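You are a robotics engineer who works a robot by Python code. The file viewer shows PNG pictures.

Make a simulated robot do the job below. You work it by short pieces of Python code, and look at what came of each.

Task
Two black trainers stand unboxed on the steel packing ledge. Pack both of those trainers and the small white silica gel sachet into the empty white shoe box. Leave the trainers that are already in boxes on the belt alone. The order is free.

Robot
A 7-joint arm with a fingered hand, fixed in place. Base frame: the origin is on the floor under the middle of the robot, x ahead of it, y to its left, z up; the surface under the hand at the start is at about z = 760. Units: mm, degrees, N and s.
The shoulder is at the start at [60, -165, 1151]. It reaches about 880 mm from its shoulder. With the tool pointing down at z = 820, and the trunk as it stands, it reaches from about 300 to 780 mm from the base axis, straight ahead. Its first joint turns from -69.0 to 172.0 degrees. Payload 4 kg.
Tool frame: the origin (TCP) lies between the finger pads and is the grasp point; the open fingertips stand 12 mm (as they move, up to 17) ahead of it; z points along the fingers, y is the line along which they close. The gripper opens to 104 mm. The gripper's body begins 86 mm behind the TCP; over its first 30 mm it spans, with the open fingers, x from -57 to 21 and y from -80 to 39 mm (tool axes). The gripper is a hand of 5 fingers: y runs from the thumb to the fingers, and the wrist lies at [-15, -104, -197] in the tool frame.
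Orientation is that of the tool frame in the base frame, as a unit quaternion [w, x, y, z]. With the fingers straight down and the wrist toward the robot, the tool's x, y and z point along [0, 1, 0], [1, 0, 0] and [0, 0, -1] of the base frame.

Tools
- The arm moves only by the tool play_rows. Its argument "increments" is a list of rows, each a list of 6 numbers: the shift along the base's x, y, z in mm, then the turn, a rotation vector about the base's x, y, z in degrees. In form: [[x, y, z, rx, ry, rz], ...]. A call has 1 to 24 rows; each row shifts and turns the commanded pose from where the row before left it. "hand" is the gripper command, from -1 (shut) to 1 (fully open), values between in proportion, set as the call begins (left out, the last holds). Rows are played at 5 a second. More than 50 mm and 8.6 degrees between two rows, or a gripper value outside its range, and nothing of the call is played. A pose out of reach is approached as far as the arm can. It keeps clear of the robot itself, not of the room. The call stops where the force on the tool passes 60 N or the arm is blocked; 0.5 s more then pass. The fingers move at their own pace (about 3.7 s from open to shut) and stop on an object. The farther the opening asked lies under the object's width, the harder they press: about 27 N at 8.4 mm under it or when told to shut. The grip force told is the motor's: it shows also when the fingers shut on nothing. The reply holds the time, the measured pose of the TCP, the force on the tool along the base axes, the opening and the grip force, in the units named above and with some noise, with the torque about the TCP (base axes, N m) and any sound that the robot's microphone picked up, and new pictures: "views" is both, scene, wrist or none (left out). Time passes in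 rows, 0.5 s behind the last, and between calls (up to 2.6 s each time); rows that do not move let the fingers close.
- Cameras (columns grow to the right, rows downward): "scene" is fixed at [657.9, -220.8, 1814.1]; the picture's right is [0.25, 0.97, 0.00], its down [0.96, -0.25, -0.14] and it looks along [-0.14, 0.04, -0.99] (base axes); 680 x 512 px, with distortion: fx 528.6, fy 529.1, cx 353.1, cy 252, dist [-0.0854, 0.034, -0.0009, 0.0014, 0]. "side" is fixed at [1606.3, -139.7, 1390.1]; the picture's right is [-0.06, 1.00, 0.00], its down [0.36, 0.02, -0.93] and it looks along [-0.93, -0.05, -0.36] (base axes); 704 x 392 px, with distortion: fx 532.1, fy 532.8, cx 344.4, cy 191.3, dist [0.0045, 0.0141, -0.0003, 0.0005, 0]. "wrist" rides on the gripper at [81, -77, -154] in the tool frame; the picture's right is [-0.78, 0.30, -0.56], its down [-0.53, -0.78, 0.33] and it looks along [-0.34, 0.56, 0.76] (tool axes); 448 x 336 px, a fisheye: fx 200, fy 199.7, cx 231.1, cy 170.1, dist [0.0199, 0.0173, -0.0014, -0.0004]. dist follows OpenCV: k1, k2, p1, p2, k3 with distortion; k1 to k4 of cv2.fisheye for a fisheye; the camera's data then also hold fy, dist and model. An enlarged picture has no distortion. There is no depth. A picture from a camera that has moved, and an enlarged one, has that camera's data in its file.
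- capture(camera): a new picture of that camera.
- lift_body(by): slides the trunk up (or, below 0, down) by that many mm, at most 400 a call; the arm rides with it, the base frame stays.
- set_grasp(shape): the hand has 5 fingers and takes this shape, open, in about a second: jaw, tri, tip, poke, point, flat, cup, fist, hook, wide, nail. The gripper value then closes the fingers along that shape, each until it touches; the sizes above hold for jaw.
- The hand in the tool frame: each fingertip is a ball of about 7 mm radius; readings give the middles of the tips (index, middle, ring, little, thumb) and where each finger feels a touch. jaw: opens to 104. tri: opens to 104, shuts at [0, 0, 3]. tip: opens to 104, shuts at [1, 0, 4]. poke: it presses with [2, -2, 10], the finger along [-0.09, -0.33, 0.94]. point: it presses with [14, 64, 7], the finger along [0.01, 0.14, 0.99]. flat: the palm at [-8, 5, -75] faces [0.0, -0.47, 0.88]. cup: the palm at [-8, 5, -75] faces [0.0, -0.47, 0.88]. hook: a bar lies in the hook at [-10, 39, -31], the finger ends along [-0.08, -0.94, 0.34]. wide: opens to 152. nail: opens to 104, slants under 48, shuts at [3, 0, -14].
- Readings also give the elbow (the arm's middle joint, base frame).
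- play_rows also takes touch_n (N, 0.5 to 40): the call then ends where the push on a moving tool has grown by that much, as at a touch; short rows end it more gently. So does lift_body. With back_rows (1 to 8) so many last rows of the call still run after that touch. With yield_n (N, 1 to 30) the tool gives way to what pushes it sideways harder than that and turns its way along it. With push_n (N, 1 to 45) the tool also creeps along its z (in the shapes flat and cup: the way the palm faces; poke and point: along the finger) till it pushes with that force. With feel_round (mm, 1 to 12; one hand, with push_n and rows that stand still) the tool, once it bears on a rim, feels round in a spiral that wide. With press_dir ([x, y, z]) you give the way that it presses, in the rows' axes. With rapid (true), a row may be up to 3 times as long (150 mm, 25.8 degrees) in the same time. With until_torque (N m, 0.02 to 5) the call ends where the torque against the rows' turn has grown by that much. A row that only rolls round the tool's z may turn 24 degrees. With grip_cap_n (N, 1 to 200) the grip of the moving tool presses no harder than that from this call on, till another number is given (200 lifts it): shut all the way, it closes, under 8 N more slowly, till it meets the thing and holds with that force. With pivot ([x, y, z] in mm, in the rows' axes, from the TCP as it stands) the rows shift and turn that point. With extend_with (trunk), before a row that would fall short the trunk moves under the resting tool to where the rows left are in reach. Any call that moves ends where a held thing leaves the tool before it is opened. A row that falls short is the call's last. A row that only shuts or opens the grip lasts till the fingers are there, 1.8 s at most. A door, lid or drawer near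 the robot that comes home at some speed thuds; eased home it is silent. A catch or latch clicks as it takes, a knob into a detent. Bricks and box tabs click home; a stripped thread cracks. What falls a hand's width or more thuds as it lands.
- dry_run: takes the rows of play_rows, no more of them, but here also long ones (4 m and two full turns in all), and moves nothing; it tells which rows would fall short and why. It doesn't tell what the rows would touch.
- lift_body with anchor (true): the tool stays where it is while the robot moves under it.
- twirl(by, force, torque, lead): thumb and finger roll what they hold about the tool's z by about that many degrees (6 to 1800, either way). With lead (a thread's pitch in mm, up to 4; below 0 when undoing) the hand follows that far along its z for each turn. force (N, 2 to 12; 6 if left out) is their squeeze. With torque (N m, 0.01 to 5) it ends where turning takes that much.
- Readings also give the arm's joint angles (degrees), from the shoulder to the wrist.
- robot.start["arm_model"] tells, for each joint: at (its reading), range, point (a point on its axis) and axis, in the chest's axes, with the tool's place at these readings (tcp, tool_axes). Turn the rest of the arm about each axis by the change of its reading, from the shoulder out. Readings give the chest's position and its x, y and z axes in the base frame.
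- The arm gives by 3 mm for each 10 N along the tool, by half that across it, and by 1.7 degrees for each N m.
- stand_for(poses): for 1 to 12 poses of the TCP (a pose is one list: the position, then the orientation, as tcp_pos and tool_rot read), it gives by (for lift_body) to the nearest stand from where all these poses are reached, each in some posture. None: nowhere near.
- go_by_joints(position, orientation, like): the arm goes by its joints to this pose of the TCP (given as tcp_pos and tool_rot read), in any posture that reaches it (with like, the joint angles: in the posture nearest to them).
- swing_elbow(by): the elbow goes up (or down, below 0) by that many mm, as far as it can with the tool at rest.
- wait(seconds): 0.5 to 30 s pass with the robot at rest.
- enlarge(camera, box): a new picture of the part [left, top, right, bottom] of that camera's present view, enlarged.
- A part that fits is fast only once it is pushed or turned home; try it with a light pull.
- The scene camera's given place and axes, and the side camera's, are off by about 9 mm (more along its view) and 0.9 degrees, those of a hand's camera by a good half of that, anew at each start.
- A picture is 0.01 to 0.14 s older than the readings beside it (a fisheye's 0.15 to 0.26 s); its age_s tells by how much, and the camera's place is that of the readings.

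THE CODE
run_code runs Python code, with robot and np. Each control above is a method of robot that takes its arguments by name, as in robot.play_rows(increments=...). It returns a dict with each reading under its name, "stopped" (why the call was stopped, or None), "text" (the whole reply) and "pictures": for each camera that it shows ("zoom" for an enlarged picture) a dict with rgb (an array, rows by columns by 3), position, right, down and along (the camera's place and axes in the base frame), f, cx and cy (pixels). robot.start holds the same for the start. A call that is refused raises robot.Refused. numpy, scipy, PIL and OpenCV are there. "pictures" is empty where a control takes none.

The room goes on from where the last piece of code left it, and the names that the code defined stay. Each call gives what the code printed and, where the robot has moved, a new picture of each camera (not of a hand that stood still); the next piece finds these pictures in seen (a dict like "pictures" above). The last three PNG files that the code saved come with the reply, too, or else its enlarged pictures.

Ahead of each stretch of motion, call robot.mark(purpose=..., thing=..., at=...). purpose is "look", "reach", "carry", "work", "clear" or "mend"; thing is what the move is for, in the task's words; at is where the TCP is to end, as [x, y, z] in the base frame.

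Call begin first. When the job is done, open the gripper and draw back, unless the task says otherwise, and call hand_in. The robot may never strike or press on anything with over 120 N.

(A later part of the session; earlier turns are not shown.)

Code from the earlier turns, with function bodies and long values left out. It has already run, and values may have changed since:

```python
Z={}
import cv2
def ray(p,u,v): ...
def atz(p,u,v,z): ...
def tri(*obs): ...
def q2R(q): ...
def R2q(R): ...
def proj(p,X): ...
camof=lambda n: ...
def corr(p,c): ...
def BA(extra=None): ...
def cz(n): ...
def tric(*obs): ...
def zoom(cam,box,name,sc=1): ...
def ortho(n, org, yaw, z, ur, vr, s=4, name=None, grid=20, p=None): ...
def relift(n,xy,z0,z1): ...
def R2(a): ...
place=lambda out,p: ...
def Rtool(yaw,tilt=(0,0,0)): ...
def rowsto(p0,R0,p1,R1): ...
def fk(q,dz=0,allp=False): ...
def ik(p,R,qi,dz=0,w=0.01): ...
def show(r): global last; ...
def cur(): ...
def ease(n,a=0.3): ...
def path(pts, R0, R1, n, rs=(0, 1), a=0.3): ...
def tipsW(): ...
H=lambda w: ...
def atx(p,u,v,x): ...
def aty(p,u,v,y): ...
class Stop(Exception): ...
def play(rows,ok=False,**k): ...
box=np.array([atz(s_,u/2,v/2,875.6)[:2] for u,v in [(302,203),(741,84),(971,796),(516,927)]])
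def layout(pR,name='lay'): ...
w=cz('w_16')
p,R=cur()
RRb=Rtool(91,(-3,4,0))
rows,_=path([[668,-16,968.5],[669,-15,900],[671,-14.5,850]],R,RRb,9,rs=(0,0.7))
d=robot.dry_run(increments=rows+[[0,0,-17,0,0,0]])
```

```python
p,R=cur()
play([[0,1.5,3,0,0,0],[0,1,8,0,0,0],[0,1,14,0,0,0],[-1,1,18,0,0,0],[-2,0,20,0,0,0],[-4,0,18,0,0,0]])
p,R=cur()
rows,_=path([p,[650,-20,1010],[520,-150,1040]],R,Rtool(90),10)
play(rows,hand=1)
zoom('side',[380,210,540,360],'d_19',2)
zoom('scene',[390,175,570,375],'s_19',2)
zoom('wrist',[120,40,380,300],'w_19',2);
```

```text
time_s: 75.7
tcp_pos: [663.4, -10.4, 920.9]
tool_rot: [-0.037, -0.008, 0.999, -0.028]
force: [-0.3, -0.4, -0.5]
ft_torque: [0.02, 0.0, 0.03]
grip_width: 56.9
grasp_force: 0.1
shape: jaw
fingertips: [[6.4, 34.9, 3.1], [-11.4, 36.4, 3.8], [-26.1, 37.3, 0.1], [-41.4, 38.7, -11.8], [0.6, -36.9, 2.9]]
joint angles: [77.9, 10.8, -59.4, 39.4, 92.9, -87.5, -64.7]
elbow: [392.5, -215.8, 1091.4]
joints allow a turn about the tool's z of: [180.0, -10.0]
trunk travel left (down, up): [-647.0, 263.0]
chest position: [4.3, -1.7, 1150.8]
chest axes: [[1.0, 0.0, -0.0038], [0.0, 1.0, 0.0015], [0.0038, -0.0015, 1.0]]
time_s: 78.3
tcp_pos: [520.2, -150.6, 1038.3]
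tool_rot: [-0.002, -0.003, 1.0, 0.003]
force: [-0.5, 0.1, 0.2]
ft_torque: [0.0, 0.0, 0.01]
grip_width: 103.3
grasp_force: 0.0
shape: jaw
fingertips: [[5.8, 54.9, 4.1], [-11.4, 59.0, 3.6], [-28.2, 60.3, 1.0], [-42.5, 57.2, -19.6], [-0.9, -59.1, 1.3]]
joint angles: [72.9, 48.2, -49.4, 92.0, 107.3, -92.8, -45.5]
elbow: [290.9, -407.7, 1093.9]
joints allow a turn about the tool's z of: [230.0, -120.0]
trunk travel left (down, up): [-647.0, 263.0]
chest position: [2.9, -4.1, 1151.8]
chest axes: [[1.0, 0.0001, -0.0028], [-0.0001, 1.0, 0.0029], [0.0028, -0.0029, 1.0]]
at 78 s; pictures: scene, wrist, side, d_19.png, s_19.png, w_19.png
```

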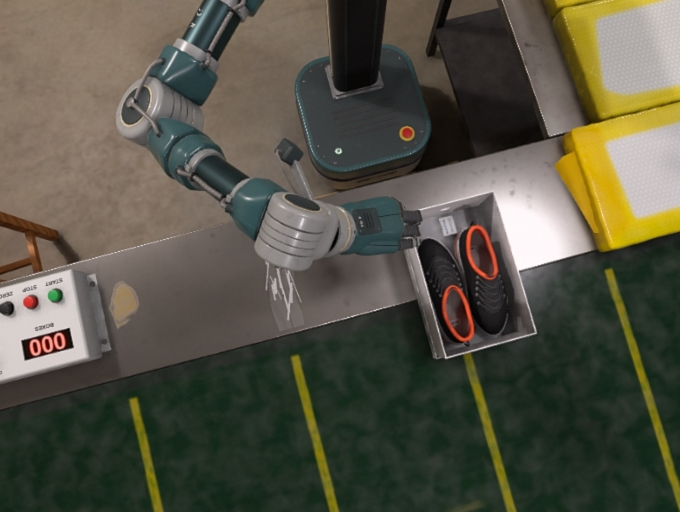

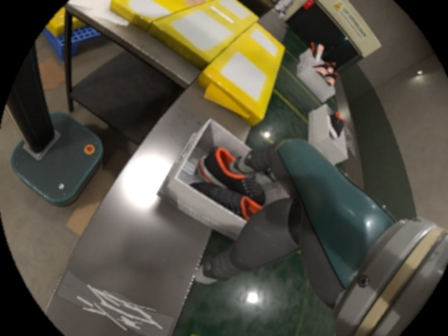

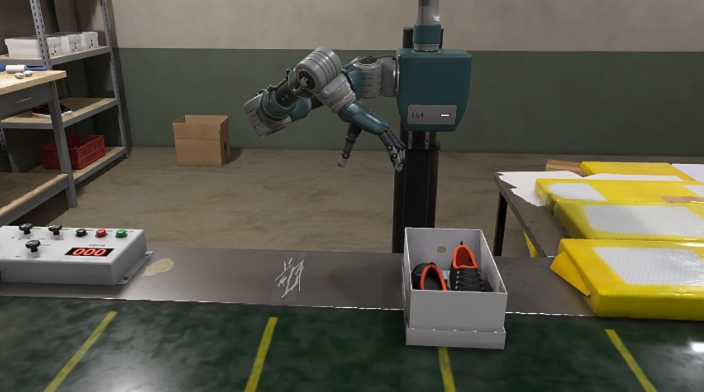

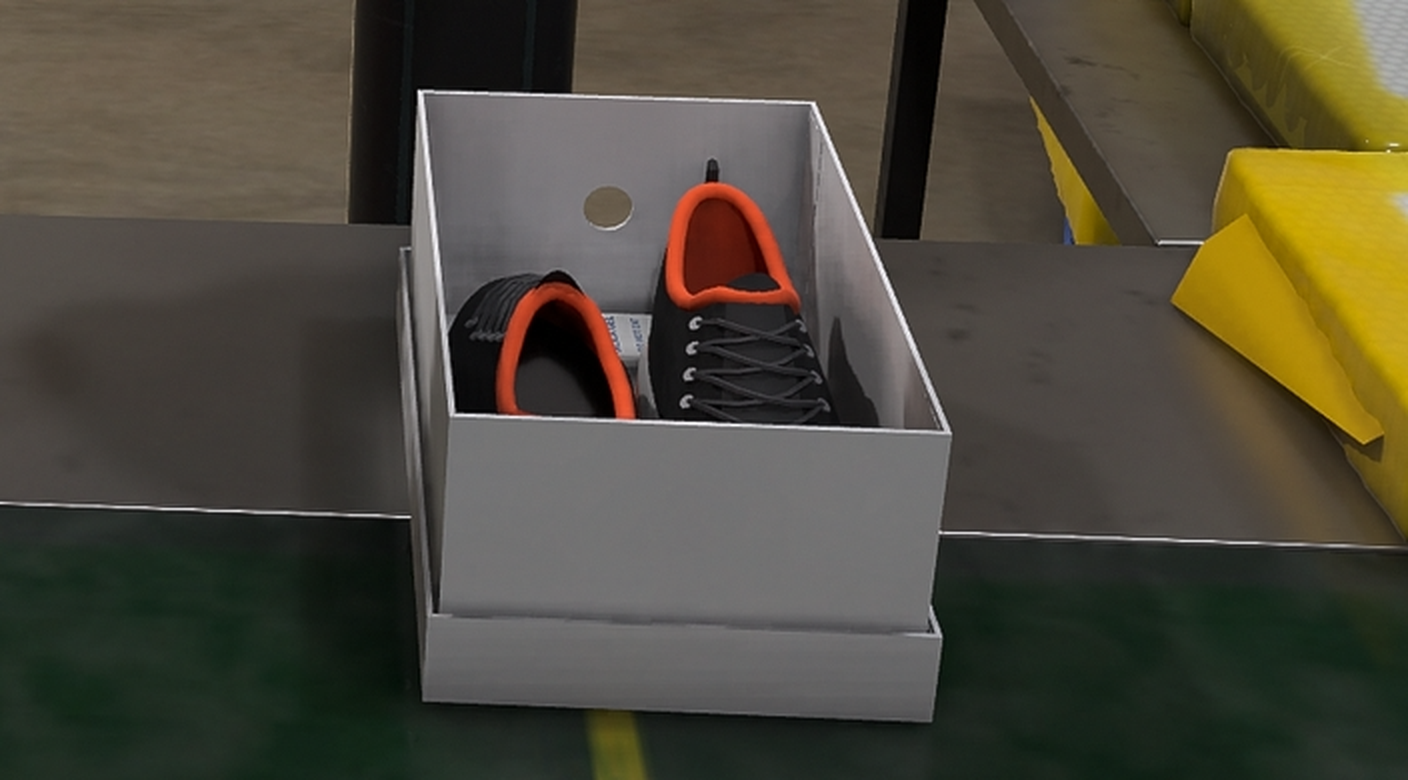

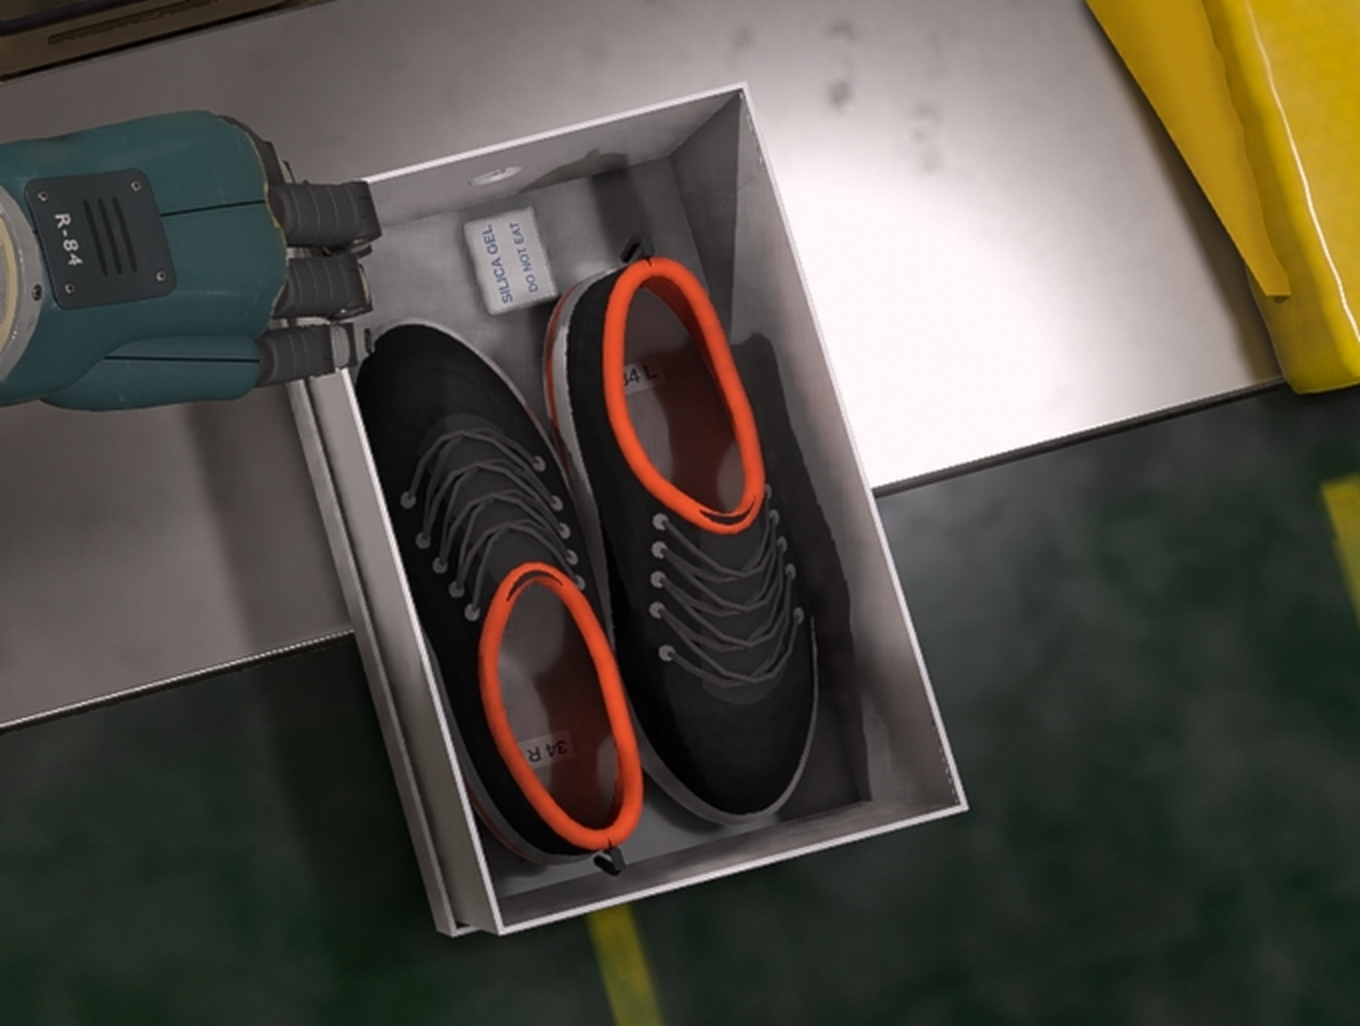

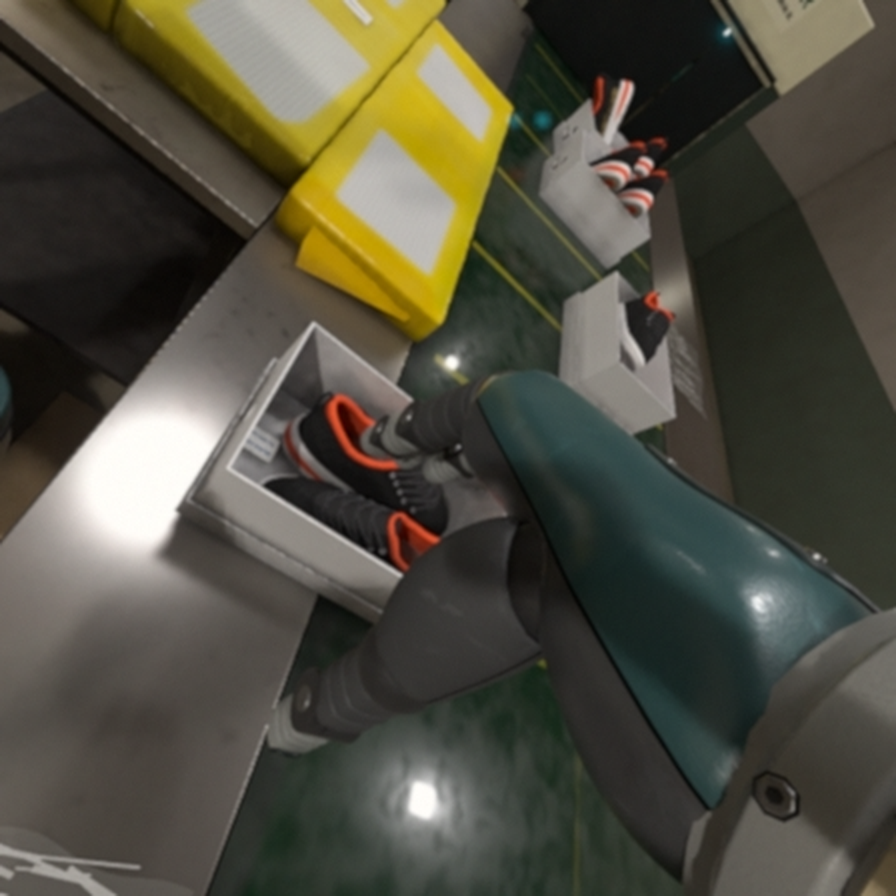

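```python
print('R eyelet',tric(('s_19',472/2,612/2),('d_19',497/2,337/2)),'R tongue',tric(('s_19',538/2,575/2),('d_19',557/2,272/2)))
print('L tab',tric(('s_19',642/2,240/2),('d_19',712/2,162/2)))
s_=cz('s_19');print(np.array([atz(s_,u/2,v/2,875.6)[:2] for u,v in [(742,89),(962,804),(503,929)]])-box[1:])
zoom('scene',[390,175,570,375],'s_20');print(np.abs(cv2.GaussianBlur(Z['s_20']['rgb'],(5,5),0).astype(int)-cv2.GaussianBlur(Z['s_19']['rgb'],(5,5),0))[:,200:].max())
```

```text
R eyelet (array([643.3, -43.4, 845.2]), array([1.4, 1.4])) R tongue (array([637.1, -21.4, 870.9]), array([1.2, 1.2]))
L tab (array([529.4,  52.6, 866.7]), array([0.3, 0.3]))
[[ 1.9 -0.2]
 [ 1.8 -3.9]
 [-0.5 -4.6]]
3
at 78 s; pictures: s_20.png
```

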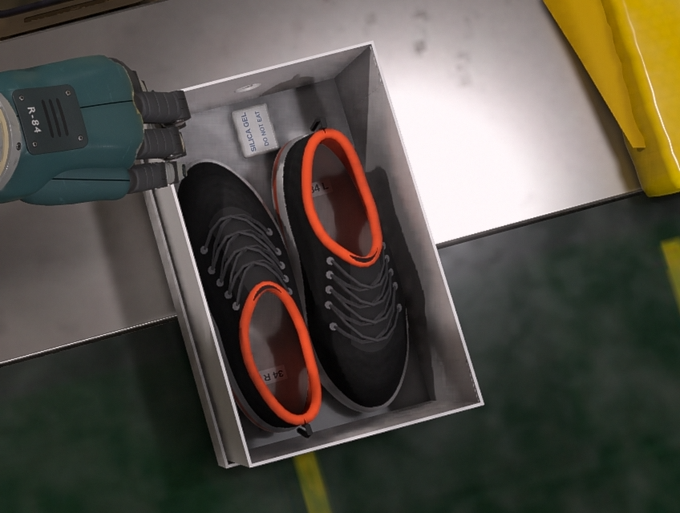

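Request:
hand_in()

```text
Handed in.
```

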